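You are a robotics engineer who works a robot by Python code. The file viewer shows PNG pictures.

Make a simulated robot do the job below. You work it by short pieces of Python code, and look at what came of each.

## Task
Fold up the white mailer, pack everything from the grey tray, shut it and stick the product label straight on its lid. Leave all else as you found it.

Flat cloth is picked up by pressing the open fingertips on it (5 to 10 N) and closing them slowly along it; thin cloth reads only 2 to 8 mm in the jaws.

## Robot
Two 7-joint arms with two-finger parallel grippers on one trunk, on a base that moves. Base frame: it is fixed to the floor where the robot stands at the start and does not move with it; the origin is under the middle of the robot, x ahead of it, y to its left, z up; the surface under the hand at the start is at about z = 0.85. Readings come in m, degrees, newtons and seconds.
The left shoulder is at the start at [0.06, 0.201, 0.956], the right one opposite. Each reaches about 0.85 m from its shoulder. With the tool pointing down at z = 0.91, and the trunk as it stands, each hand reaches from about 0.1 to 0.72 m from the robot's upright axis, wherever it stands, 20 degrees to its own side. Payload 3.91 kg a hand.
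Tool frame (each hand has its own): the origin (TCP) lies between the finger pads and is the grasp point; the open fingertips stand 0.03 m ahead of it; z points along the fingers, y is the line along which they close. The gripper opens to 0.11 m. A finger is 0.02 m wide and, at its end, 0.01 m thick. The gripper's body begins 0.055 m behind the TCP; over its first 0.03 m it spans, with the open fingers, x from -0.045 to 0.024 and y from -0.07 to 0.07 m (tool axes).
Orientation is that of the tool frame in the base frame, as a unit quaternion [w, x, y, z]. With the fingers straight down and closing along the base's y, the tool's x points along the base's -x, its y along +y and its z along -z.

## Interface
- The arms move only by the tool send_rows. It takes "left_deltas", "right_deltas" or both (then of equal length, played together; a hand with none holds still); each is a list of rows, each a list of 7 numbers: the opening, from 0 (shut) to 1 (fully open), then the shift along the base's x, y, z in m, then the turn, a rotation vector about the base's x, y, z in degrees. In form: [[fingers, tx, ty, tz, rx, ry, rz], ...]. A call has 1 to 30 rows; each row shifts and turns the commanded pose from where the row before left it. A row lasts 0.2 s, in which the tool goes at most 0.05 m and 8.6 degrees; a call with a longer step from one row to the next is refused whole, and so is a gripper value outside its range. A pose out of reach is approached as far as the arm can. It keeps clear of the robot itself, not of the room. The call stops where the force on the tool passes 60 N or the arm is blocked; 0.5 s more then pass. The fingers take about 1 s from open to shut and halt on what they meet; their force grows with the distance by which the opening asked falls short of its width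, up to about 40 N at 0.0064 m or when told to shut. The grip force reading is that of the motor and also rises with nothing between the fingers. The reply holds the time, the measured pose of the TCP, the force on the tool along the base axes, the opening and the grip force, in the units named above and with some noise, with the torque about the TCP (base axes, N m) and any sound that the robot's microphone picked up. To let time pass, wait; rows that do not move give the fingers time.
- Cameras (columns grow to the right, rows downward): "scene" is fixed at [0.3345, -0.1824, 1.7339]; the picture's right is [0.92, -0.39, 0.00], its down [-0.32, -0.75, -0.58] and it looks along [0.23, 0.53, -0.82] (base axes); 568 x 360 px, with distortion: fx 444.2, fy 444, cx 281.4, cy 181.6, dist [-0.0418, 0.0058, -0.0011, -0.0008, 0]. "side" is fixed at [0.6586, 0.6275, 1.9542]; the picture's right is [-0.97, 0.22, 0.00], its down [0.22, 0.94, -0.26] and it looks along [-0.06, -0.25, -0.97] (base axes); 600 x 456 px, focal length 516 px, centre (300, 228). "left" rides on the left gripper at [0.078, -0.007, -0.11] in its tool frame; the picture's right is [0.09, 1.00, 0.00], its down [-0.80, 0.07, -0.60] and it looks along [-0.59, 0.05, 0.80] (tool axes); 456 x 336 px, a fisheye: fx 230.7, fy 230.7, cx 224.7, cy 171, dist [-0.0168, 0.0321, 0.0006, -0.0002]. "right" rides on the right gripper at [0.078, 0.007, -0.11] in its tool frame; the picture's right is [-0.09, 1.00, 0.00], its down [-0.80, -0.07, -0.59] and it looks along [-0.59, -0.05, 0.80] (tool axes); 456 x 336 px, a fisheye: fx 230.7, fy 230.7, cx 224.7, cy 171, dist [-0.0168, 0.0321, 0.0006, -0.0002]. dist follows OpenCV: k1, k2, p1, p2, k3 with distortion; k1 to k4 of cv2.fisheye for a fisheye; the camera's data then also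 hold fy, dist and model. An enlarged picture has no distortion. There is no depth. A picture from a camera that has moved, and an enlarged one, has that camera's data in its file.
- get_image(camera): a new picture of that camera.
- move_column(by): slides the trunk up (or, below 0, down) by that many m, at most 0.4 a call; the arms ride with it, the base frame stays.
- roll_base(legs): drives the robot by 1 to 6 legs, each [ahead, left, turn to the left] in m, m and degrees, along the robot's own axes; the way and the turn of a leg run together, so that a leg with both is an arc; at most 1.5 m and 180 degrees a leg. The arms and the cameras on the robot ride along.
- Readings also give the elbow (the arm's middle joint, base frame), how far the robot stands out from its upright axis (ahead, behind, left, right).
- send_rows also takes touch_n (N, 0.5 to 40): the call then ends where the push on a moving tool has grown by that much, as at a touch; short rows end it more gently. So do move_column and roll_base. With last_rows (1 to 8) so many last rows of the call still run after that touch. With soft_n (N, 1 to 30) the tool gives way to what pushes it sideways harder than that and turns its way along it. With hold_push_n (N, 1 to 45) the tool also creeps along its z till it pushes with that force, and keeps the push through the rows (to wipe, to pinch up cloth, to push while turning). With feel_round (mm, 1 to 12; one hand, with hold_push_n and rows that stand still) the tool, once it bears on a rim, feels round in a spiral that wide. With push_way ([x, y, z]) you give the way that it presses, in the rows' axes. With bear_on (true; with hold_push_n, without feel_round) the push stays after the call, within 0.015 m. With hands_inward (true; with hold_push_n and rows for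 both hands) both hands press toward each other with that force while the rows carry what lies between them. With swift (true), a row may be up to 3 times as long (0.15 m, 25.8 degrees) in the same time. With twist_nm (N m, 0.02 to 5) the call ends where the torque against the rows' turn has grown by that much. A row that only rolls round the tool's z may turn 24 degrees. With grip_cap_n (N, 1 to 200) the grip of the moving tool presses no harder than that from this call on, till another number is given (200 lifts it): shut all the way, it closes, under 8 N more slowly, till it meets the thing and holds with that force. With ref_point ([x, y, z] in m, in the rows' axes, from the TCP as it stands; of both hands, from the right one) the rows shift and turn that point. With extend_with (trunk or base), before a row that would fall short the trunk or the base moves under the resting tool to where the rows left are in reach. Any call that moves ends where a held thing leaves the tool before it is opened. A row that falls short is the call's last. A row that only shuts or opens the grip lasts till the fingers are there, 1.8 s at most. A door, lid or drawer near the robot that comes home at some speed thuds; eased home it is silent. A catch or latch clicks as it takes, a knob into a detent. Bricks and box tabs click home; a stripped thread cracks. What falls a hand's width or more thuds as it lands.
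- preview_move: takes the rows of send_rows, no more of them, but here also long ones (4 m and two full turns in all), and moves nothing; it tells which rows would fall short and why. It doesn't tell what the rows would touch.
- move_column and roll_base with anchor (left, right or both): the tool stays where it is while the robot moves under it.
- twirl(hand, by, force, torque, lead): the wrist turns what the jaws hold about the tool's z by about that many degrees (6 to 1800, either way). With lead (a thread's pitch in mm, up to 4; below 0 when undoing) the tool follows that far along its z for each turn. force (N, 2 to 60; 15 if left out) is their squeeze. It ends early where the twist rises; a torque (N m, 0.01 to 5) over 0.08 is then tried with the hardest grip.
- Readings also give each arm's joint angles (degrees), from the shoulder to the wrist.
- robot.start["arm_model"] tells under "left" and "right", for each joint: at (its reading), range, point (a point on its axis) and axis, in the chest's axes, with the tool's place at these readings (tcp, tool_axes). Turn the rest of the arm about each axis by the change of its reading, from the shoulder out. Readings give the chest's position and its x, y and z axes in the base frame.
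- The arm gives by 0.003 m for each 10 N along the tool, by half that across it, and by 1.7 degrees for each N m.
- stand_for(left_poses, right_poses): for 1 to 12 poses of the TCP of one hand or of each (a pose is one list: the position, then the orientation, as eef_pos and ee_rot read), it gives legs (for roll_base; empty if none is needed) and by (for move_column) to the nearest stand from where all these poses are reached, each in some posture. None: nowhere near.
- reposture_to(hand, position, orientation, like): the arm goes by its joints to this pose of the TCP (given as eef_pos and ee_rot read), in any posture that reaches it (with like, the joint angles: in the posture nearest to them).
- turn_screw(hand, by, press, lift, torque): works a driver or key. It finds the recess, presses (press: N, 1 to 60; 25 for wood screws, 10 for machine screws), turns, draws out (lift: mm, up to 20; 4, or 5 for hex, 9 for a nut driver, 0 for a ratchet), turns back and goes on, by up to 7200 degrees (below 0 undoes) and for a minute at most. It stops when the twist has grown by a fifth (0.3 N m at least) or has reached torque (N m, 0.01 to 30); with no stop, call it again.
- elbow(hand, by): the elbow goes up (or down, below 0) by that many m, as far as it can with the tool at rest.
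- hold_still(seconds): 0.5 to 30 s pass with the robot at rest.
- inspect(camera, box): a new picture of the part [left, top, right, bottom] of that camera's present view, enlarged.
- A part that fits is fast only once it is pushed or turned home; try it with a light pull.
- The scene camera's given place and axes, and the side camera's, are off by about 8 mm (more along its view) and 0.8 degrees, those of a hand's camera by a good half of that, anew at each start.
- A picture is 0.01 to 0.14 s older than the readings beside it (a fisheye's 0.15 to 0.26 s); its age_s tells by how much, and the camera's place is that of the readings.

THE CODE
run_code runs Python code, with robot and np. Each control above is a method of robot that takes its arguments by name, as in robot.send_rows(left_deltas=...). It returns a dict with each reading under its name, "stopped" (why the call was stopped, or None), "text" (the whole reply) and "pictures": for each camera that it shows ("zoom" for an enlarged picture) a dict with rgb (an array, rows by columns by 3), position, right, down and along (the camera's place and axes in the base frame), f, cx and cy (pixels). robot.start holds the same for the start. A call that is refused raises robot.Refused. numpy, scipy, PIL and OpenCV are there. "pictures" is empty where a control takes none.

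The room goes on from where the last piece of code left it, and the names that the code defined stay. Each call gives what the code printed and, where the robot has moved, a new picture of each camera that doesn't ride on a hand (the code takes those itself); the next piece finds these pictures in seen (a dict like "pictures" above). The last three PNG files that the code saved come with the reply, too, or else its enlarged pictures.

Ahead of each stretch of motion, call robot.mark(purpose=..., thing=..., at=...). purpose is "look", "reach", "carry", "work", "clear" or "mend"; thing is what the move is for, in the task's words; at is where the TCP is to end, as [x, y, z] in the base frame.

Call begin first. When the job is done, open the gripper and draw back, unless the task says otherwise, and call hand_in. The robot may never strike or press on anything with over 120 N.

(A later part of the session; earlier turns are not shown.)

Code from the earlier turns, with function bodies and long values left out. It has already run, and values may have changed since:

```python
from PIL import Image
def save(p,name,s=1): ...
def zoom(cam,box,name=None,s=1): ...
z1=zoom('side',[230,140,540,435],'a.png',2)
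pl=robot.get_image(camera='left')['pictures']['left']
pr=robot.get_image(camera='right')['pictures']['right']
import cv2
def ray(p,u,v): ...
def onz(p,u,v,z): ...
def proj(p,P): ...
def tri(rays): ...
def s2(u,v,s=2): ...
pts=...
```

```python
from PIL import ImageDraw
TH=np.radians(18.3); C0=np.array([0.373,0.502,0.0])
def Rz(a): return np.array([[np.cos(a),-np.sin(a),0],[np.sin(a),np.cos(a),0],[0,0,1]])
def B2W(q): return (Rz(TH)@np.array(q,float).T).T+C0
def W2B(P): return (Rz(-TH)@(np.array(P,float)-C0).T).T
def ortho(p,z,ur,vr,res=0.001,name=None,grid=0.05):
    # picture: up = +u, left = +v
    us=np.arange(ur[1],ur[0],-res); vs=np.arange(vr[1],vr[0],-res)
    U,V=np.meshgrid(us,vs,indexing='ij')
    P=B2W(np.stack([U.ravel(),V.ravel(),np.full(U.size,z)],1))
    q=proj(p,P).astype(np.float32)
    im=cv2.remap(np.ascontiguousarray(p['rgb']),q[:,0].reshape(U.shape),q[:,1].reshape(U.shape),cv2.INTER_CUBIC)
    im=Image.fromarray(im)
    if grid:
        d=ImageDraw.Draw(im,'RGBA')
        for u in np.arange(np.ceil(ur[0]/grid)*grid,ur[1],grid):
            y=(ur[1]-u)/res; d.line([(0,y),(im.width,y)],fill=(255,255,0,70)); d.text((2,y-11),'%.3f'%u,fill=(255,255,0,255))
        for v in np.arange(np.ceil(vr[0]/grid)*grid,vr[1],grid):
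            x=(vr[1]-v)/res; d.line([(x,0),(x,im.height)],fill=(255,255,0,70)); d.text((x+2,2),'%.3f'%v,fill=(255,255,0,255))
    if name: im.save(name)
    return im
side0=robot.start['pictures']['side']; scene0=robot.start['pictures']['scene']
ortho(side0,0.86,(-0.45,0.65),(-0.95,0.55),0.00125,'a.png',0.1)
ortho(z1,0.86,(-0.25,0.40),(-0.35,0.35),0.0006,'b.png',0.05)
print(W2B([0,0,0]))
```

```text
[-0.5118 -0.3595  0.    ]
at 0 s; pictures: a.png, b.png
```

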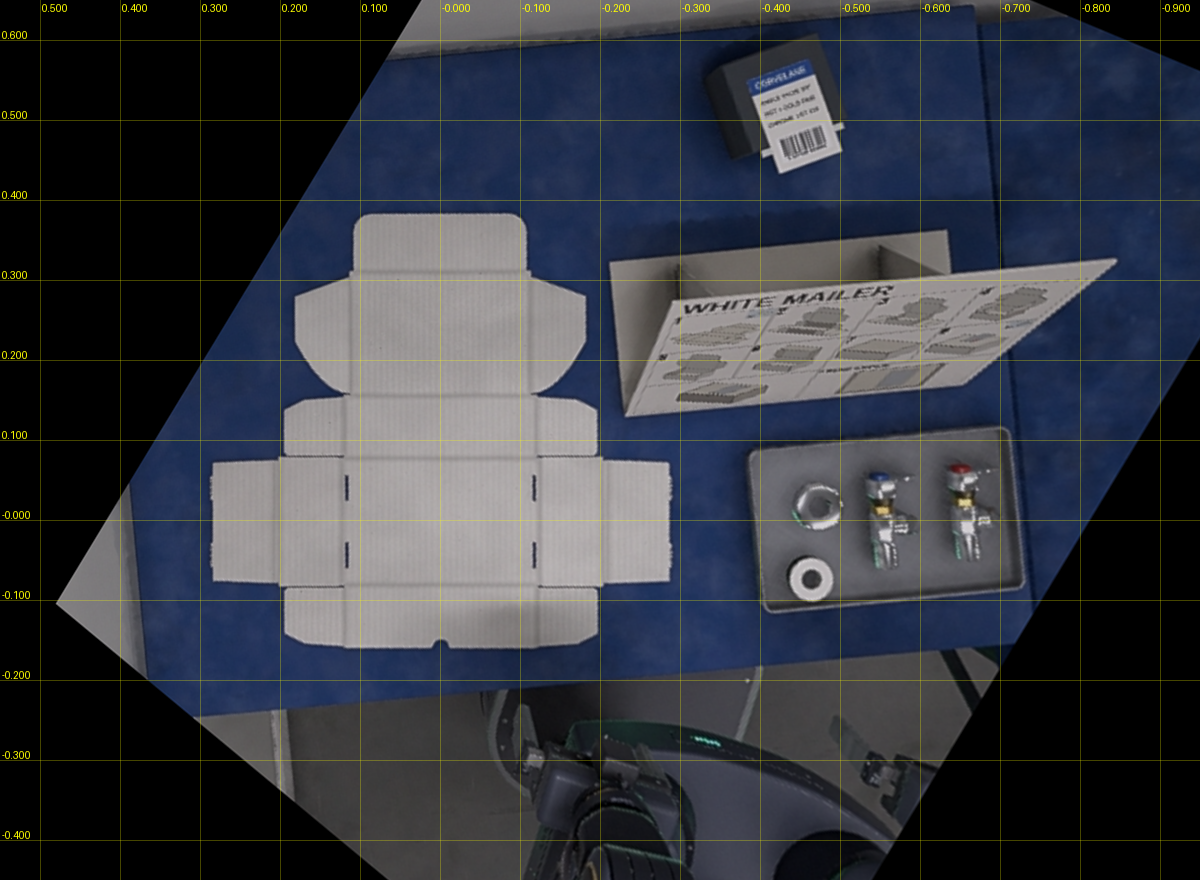

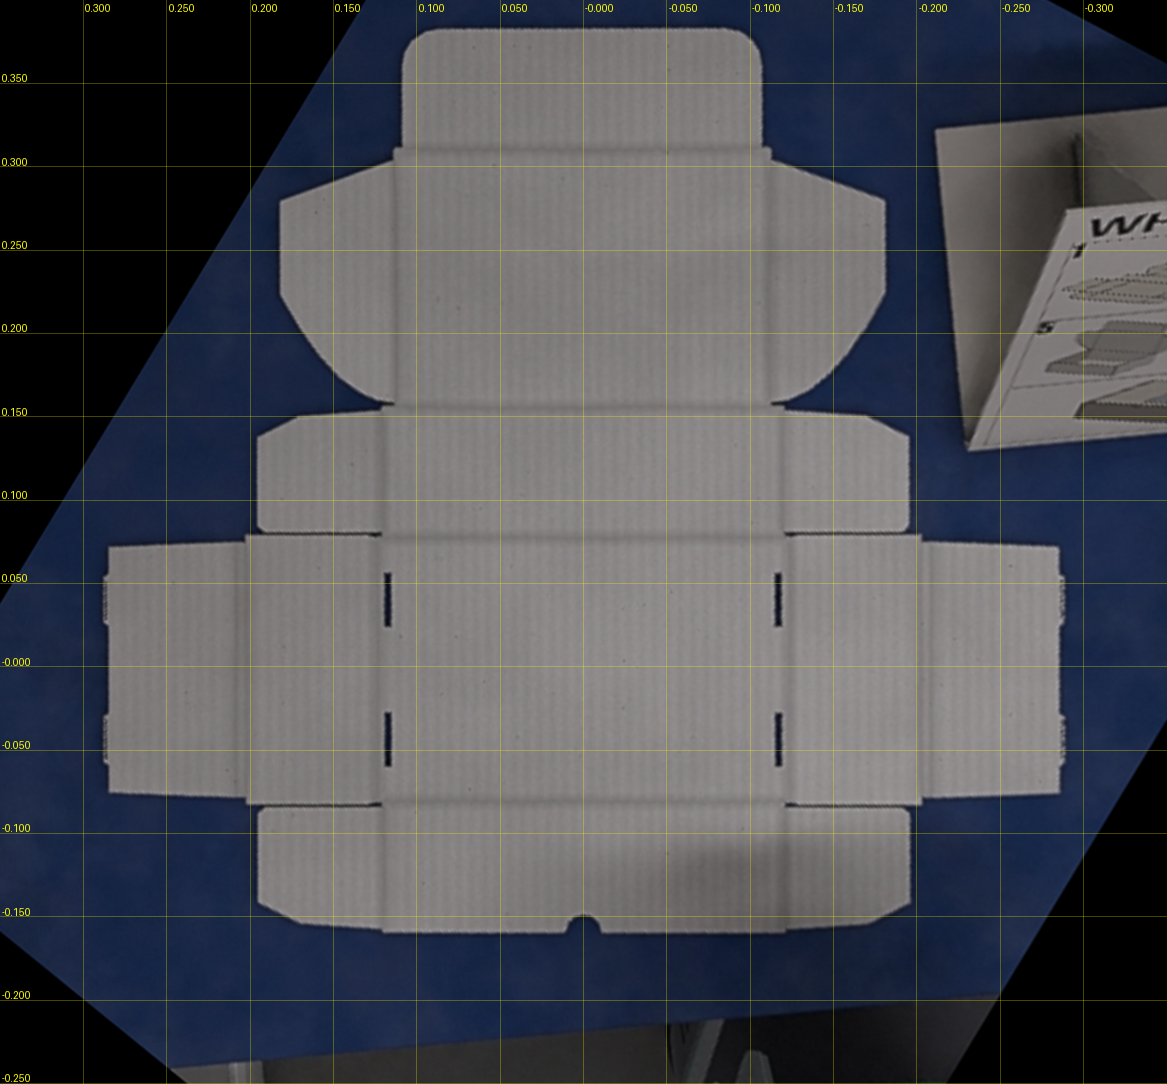

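```python
def mosaic(cam,base,z,ur,vr,res=0.0005,tile=0.16,fix=None):
    us=np.arange(ur[1],ur[0],-res); vs=np.arange(vr[1],vr[0],-res)
    out=np.zeros((len(us),len(vs),3),np.uint8)
    n=int(tile/res)
    H,W=base['rgb'].shape[:2]
    tiles=[]
    for i in range(0,len(us),n):
        for j in range(0,len(vs),n):
            U,V=np.meshgrid(us[i:i+n],vs[j:j+n],indexing='ij')
            P=B2W(np.stack([U.ravel(),V.ravel(),np.full(U.size,z)],1))
            b=fix(base) if fix else base
            q=proj(b,P)
            box=[int(max(0,q[:,0].min()-3)),int(max(0,q[:,1].min()-3)),int(min(W,q[:,0].max()+4)),int(min(H,q[:,1].max()+4))]
            if box[2]-box[0]<8 or box[3]-box[1]<8: continue
            zz=zoom(cam,box)
            if fix: zz=fix(zz)
            q=proj(zz,P).astype(np.float32)
            out[i:i+n,j:j+n]=cv2.remap(np.ascontiguousarray(zz['rgb']),q[:,0].reshape(U.shape),q[:,1].reshape(U.shape),cv2.INTER_LINEAR)
    return out
import time
t0=time.time()
mS=mosaic('side',side0,0.86,(-0.2,0.44),(-0.32,0.32))
mC=mosaic('scene',scene0,0.86,(-0.2,0.44),(-0.32,0.32))
print(time.time()-t0)
Image.fromarray(mS).save('a.png');Image.fromarray(mC).save('b.png')
ov=np.stack([np.clip(mS[...,0]*1.5,0,255),mC[...,0],mC[...,0]],-1).astype(np.uint8)
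Image.fromarray(ov).save('c.png')
```

```text
17.571428537368774
at 0 s; pictures: a.png, b.png, c.png
```

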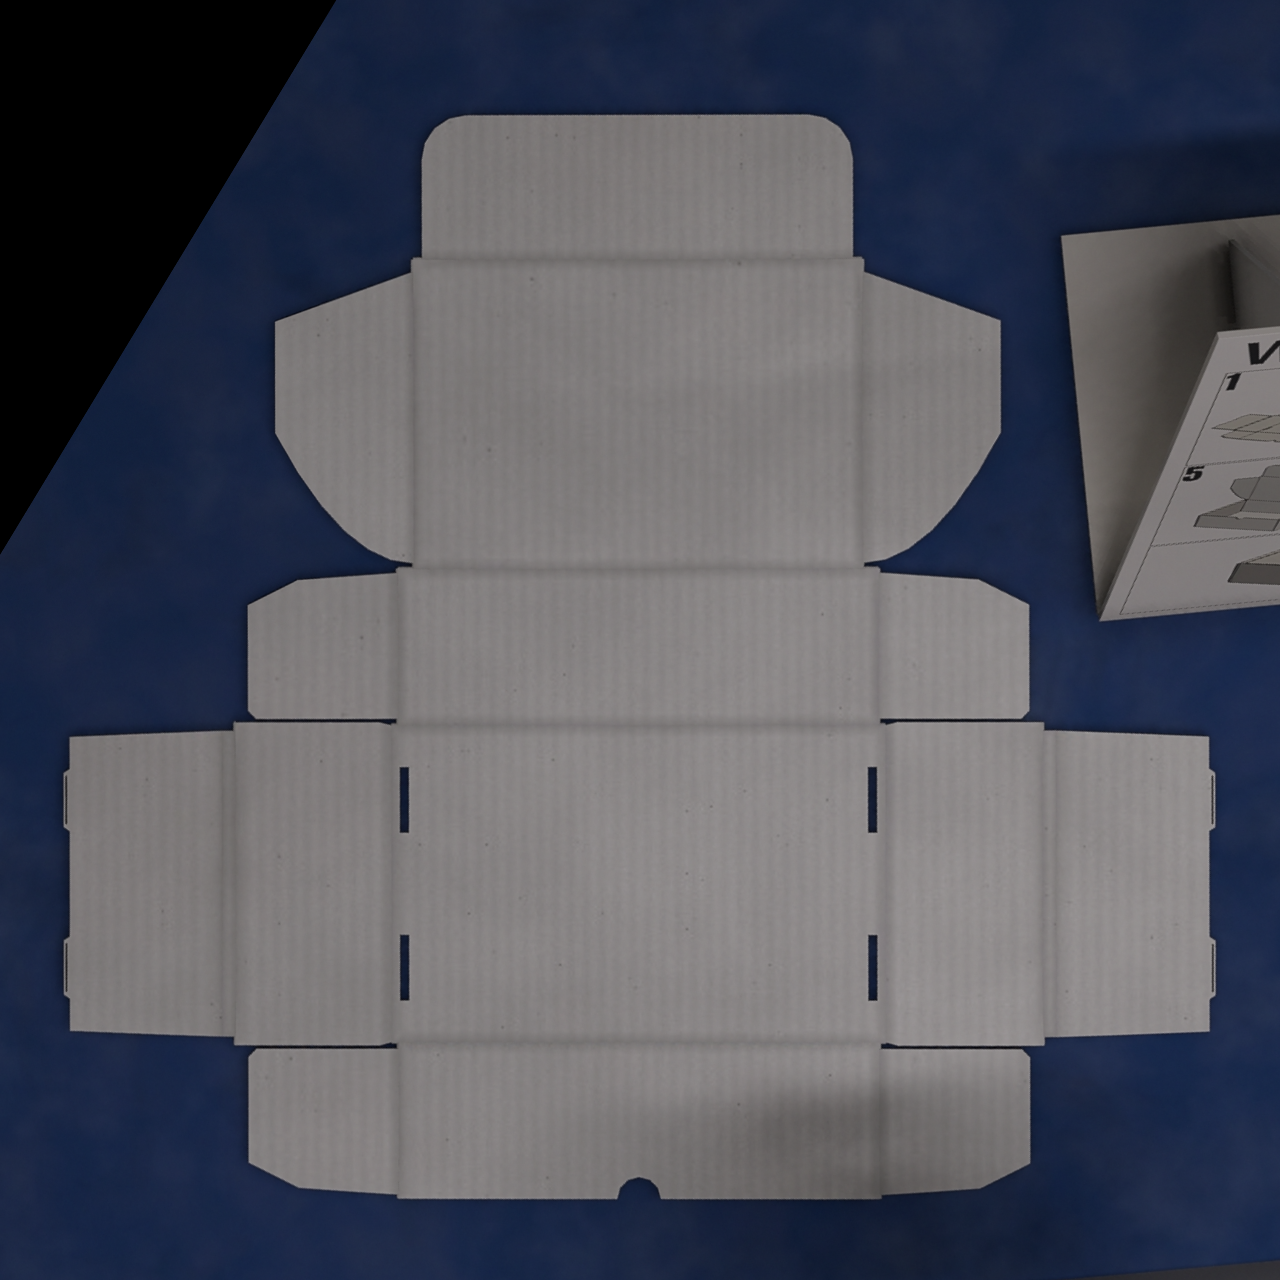

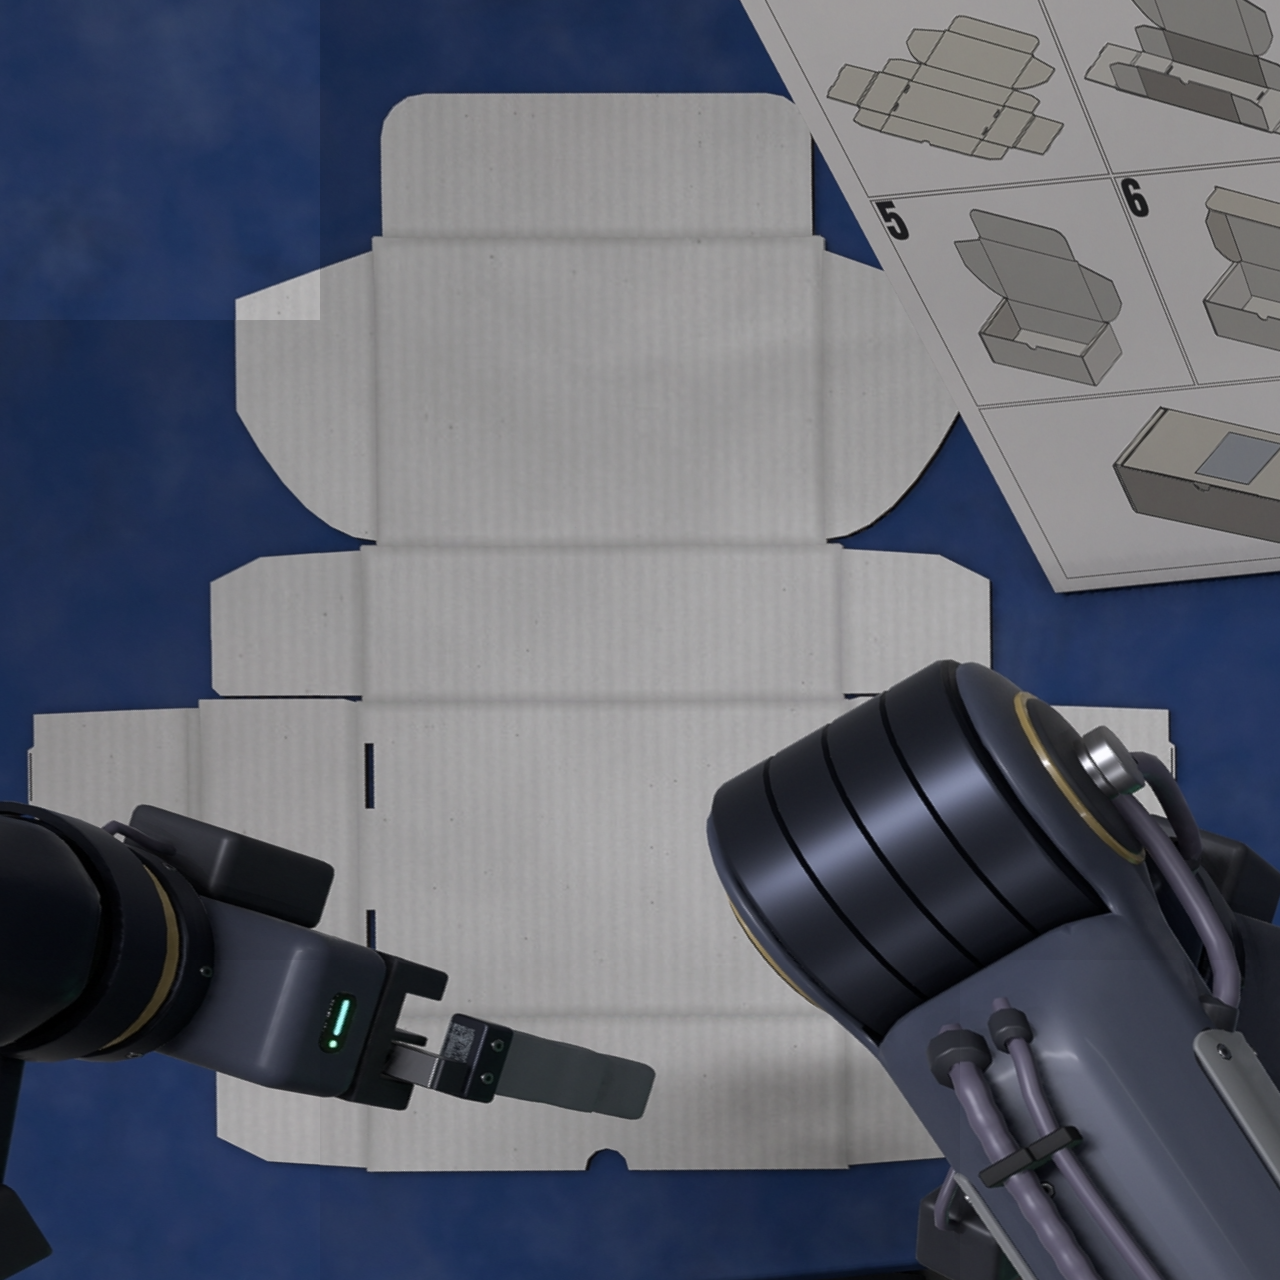

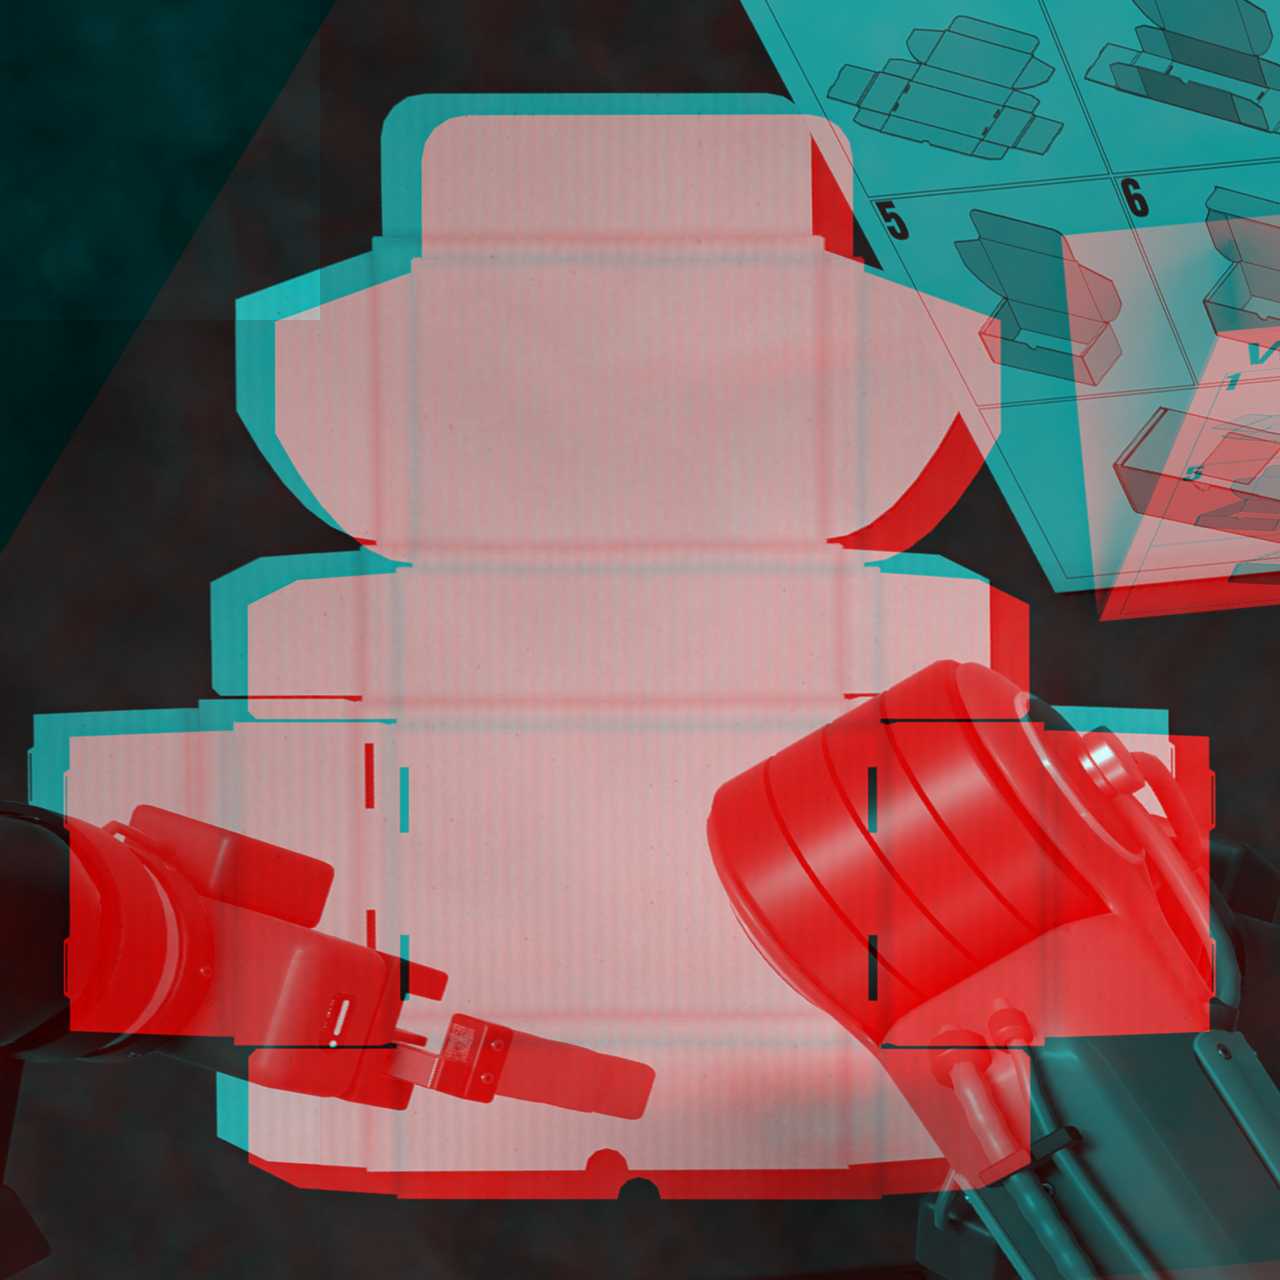

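```python
zoom('scene',[85,120,185,210],'a.png',2)
zoom('side',[455,80,555,180],'b.png',2)
zoom('scene',[220,260,300,345],'c.png',2)
```

```text
at 0 s; pictures: a.png, b.png, c.png
```

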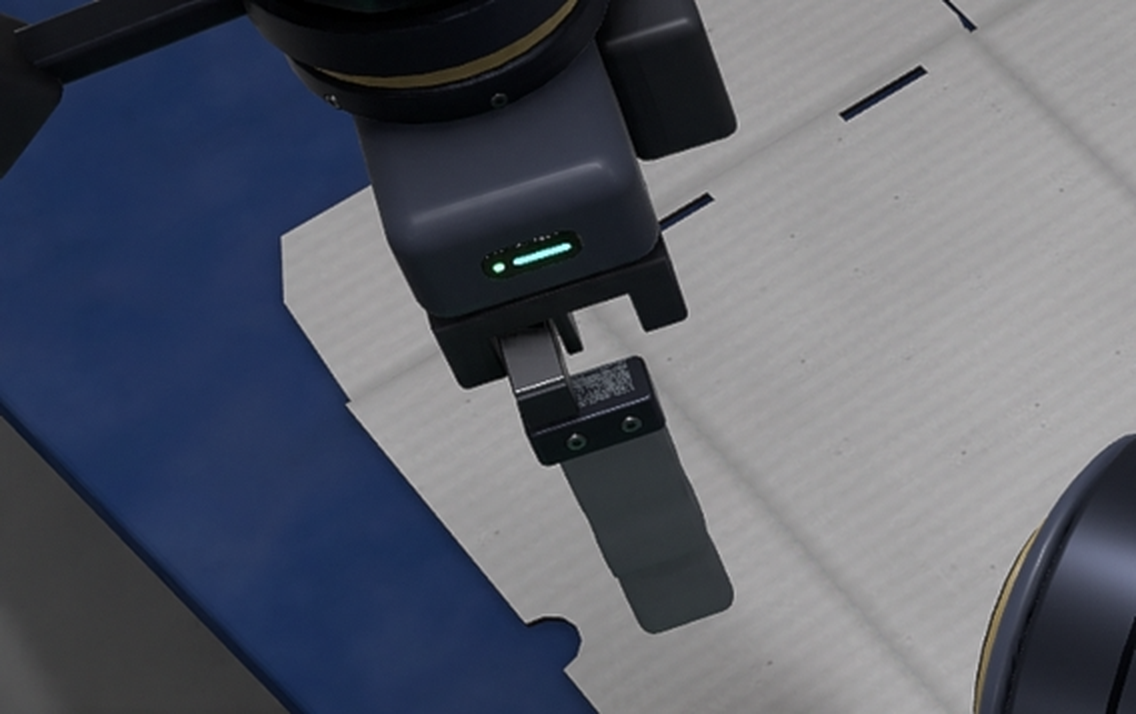

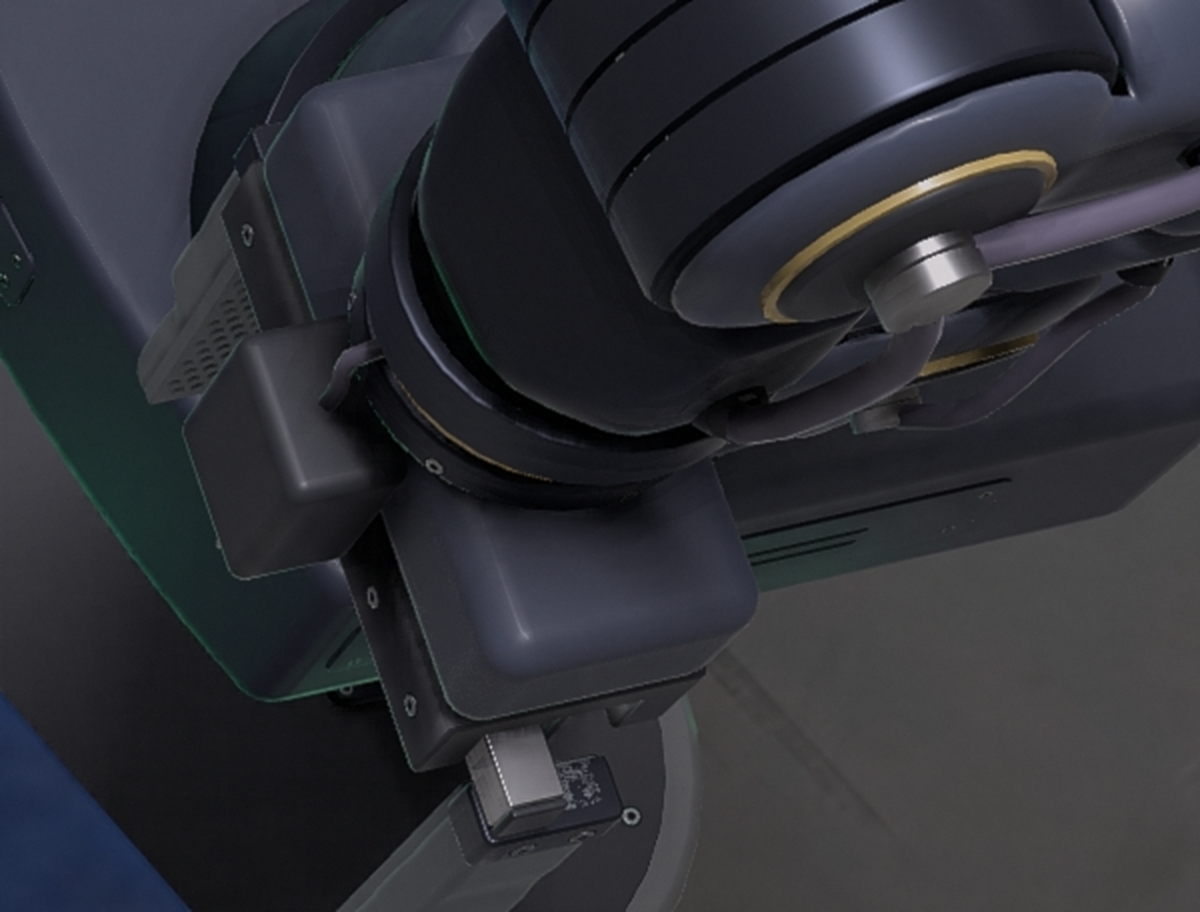

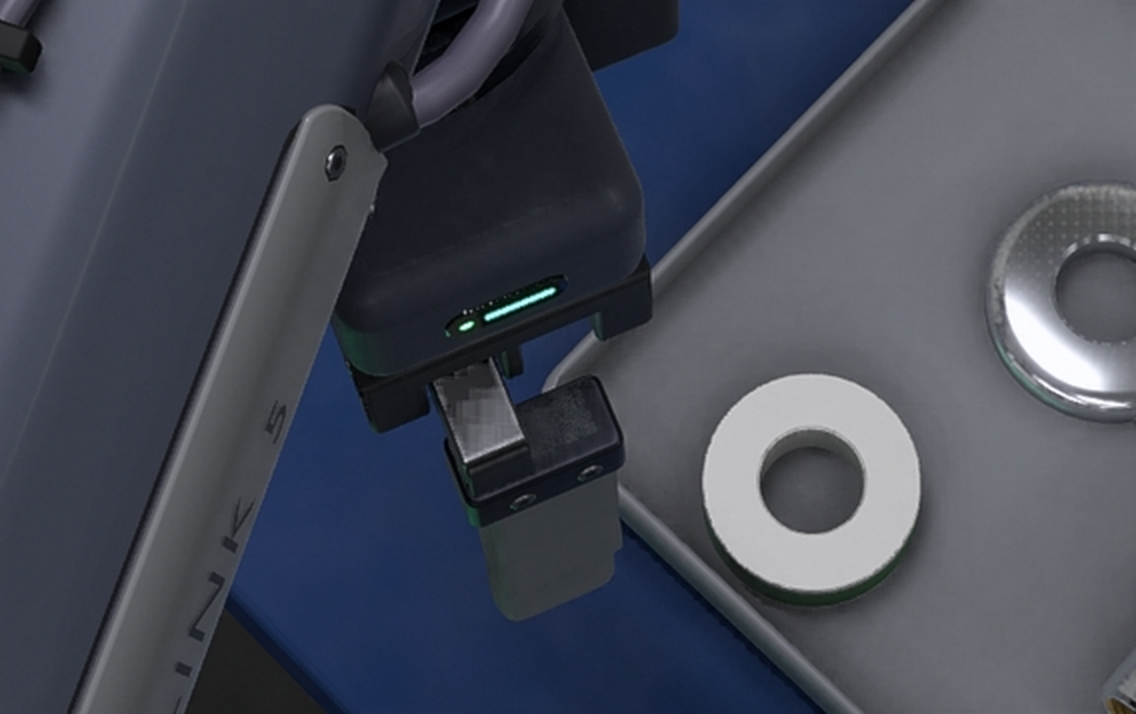

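```python
za=zoom('left',[40,110,170,230],'a.png',2)
zb=zoom('left',[270,120,390,235],'b.png',2)
print({k:v for k,v in za.items() if k!='rgb'})
zoom('side',[365,0,425,60],'c.png',2)
```

```text
{'position': array([0.2072, 0.3358, 1.2319]), 'right': array([-0.0872,  0.9962,  0.001 ]), 'down': array([0.8023, 0.0696, 0.5929]), 'along': array([ 0.5906,  0.0525, -0.8053]), 'f': 558.1, 'cx': 590.8, 'cy': 231.2, 'age_s': 0.2}
at 0 s; pictures: a.png, b.png, c.png
```

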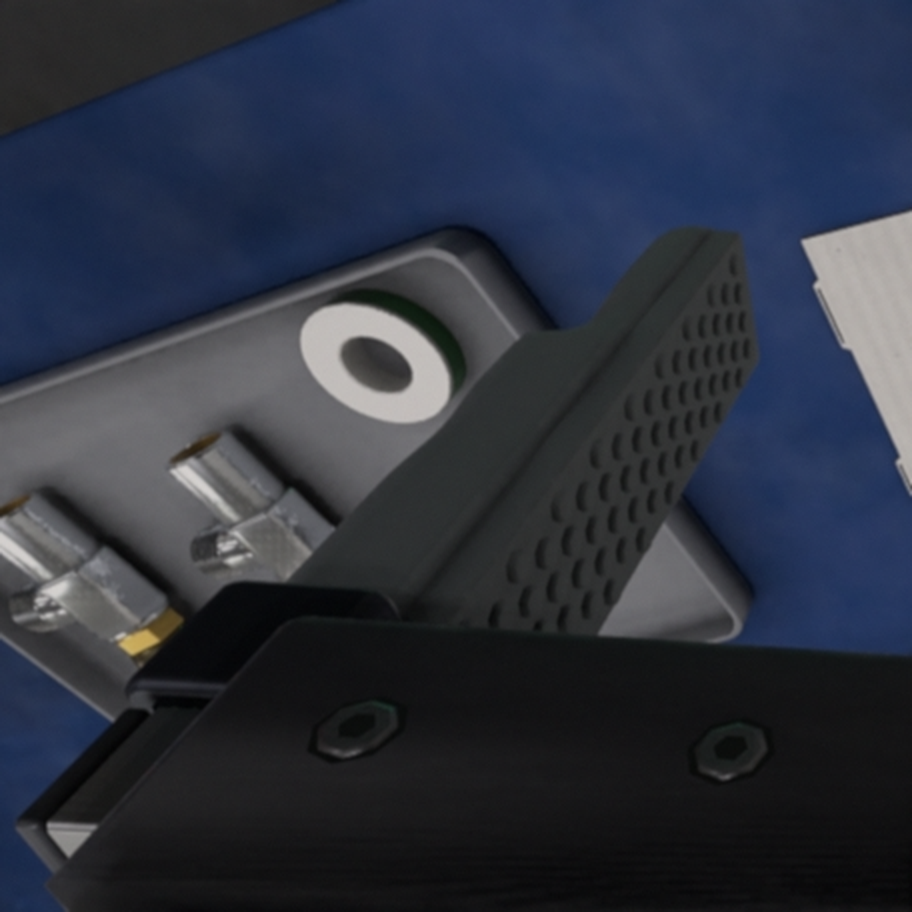

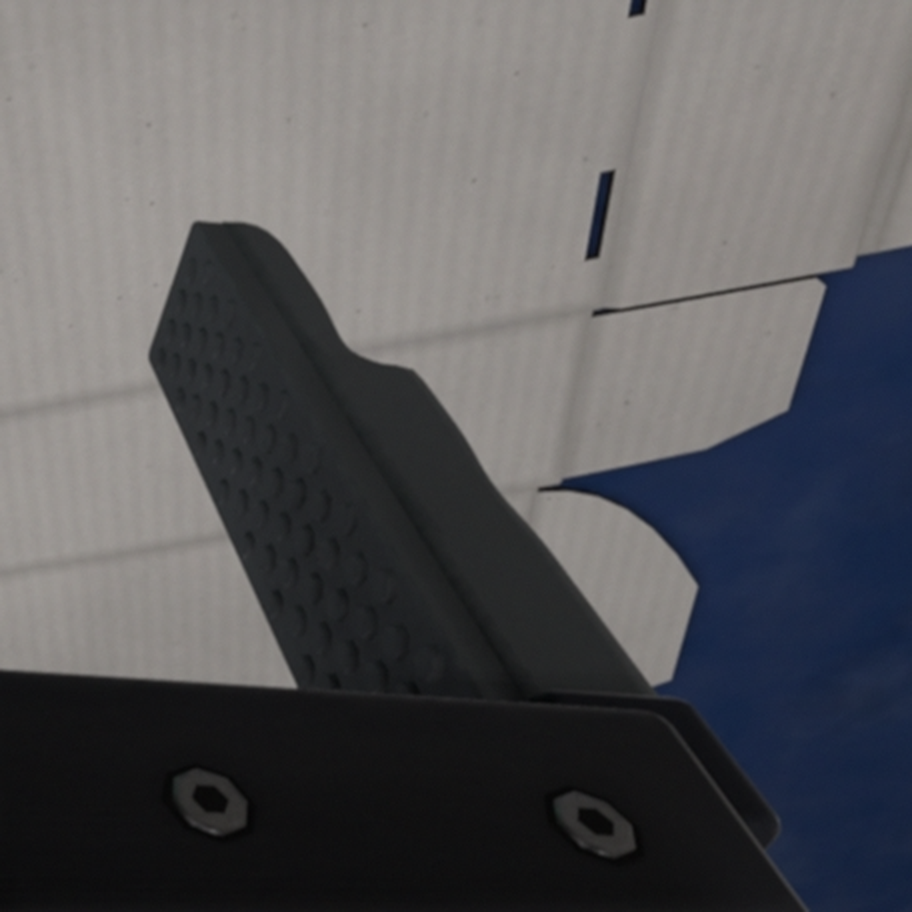

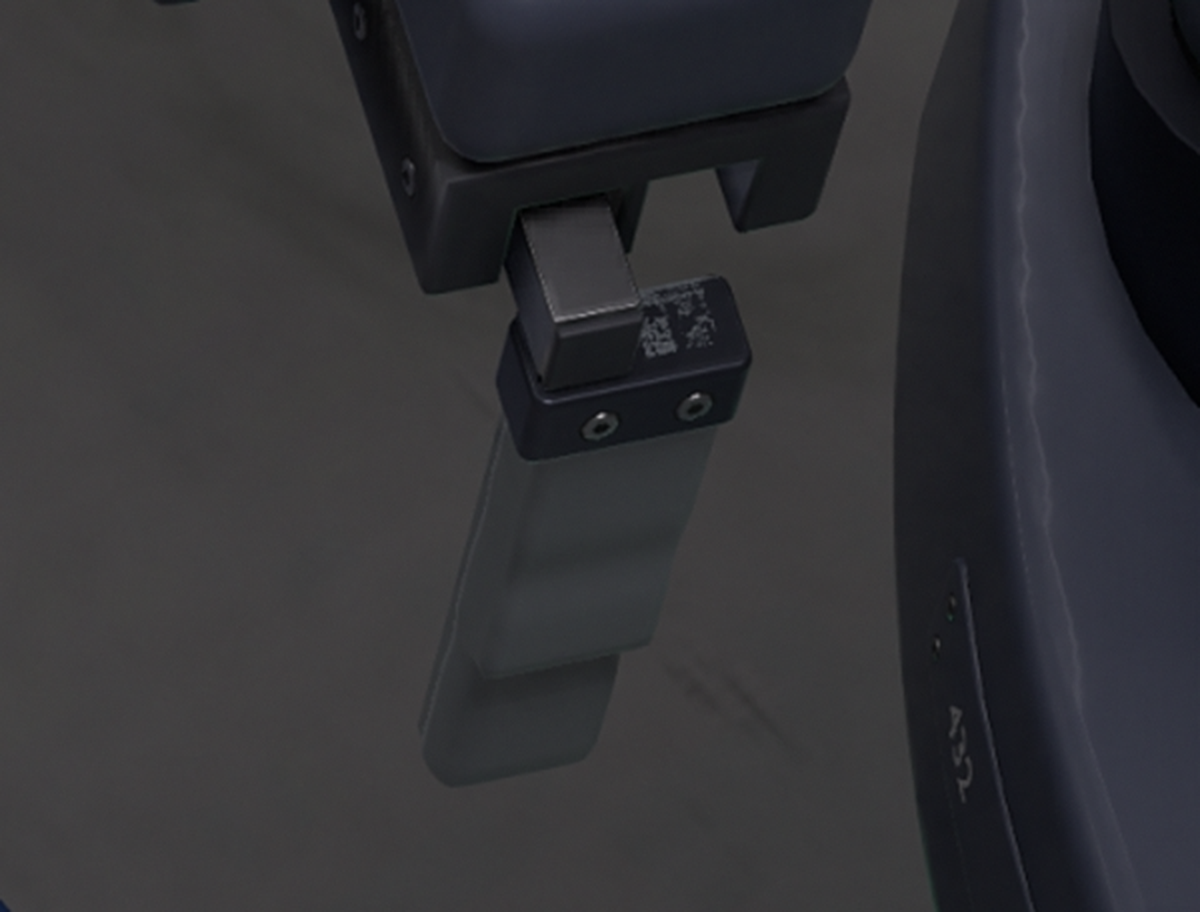

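```python
mL=mosaic('left',pl,0.86,(-0.2,0.2),(-0.32,0.32),tile=0.2)
mR=mosaic('right',pr,0.86,(-0.2,0.44),(-0.32,0.0),tile=0.16)
Image.fromarray(mL).save('a.png');Image.fromarray(mR).save('b.png')
```

```text
at 0 s; pictures: a.png, b.png
```

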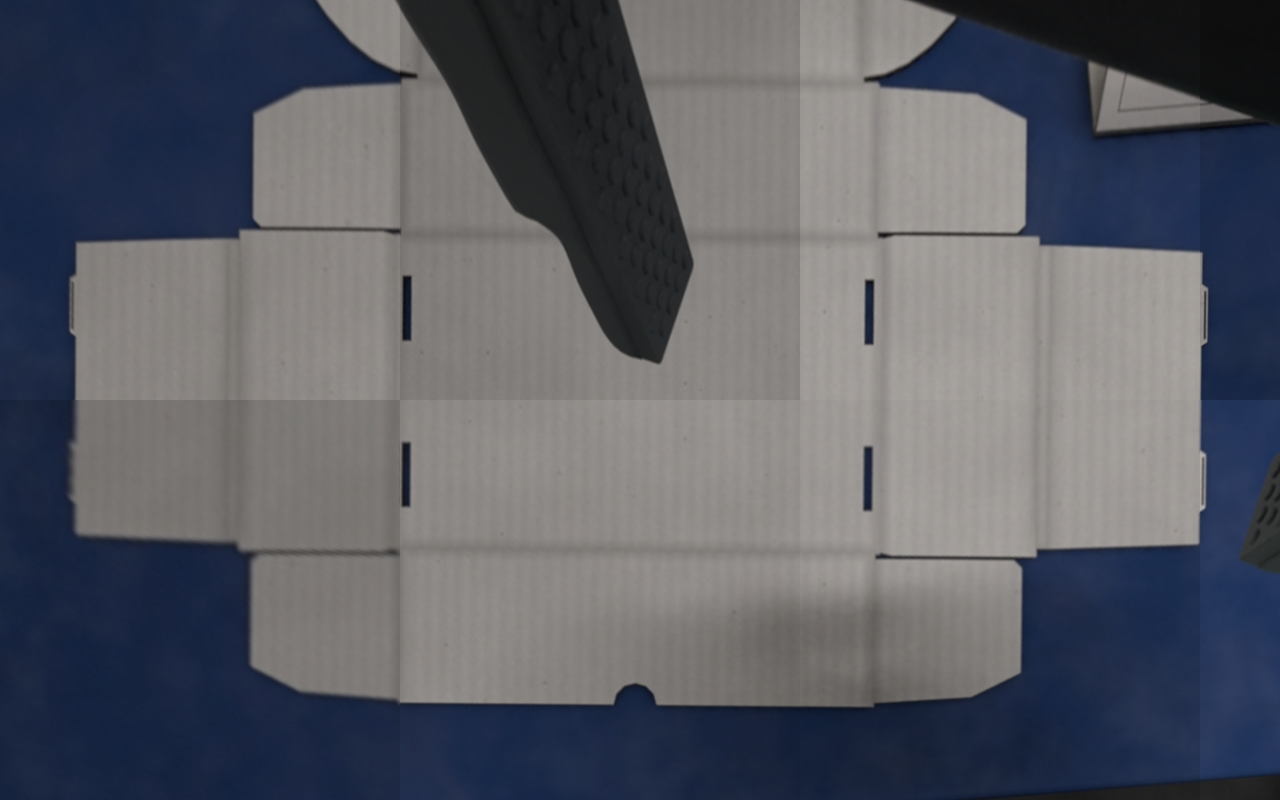

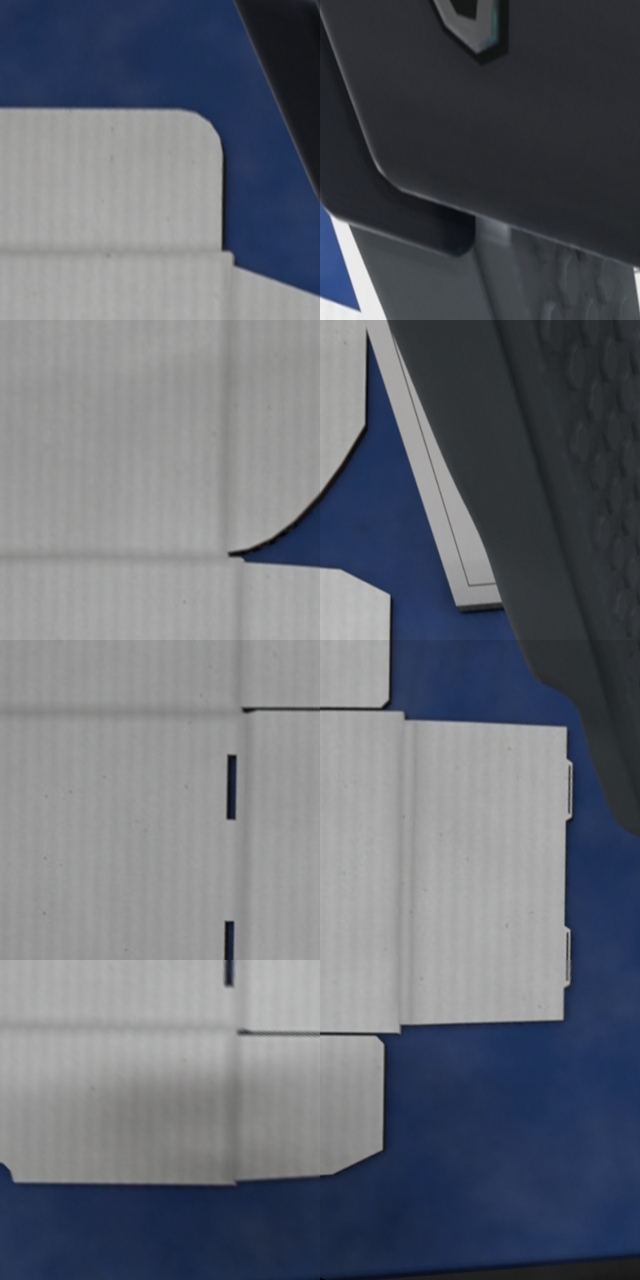

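```python
zc=zoom('right',[50,125,170,245],'a.png',2)
zd=zoom('right',[275,115,395,235],'b.png',2)
ze=zoom('scene',[415,95,500,170],'c.png',2)
```

```text
at 0 s; pictures: a.png, b.png, c.png
```

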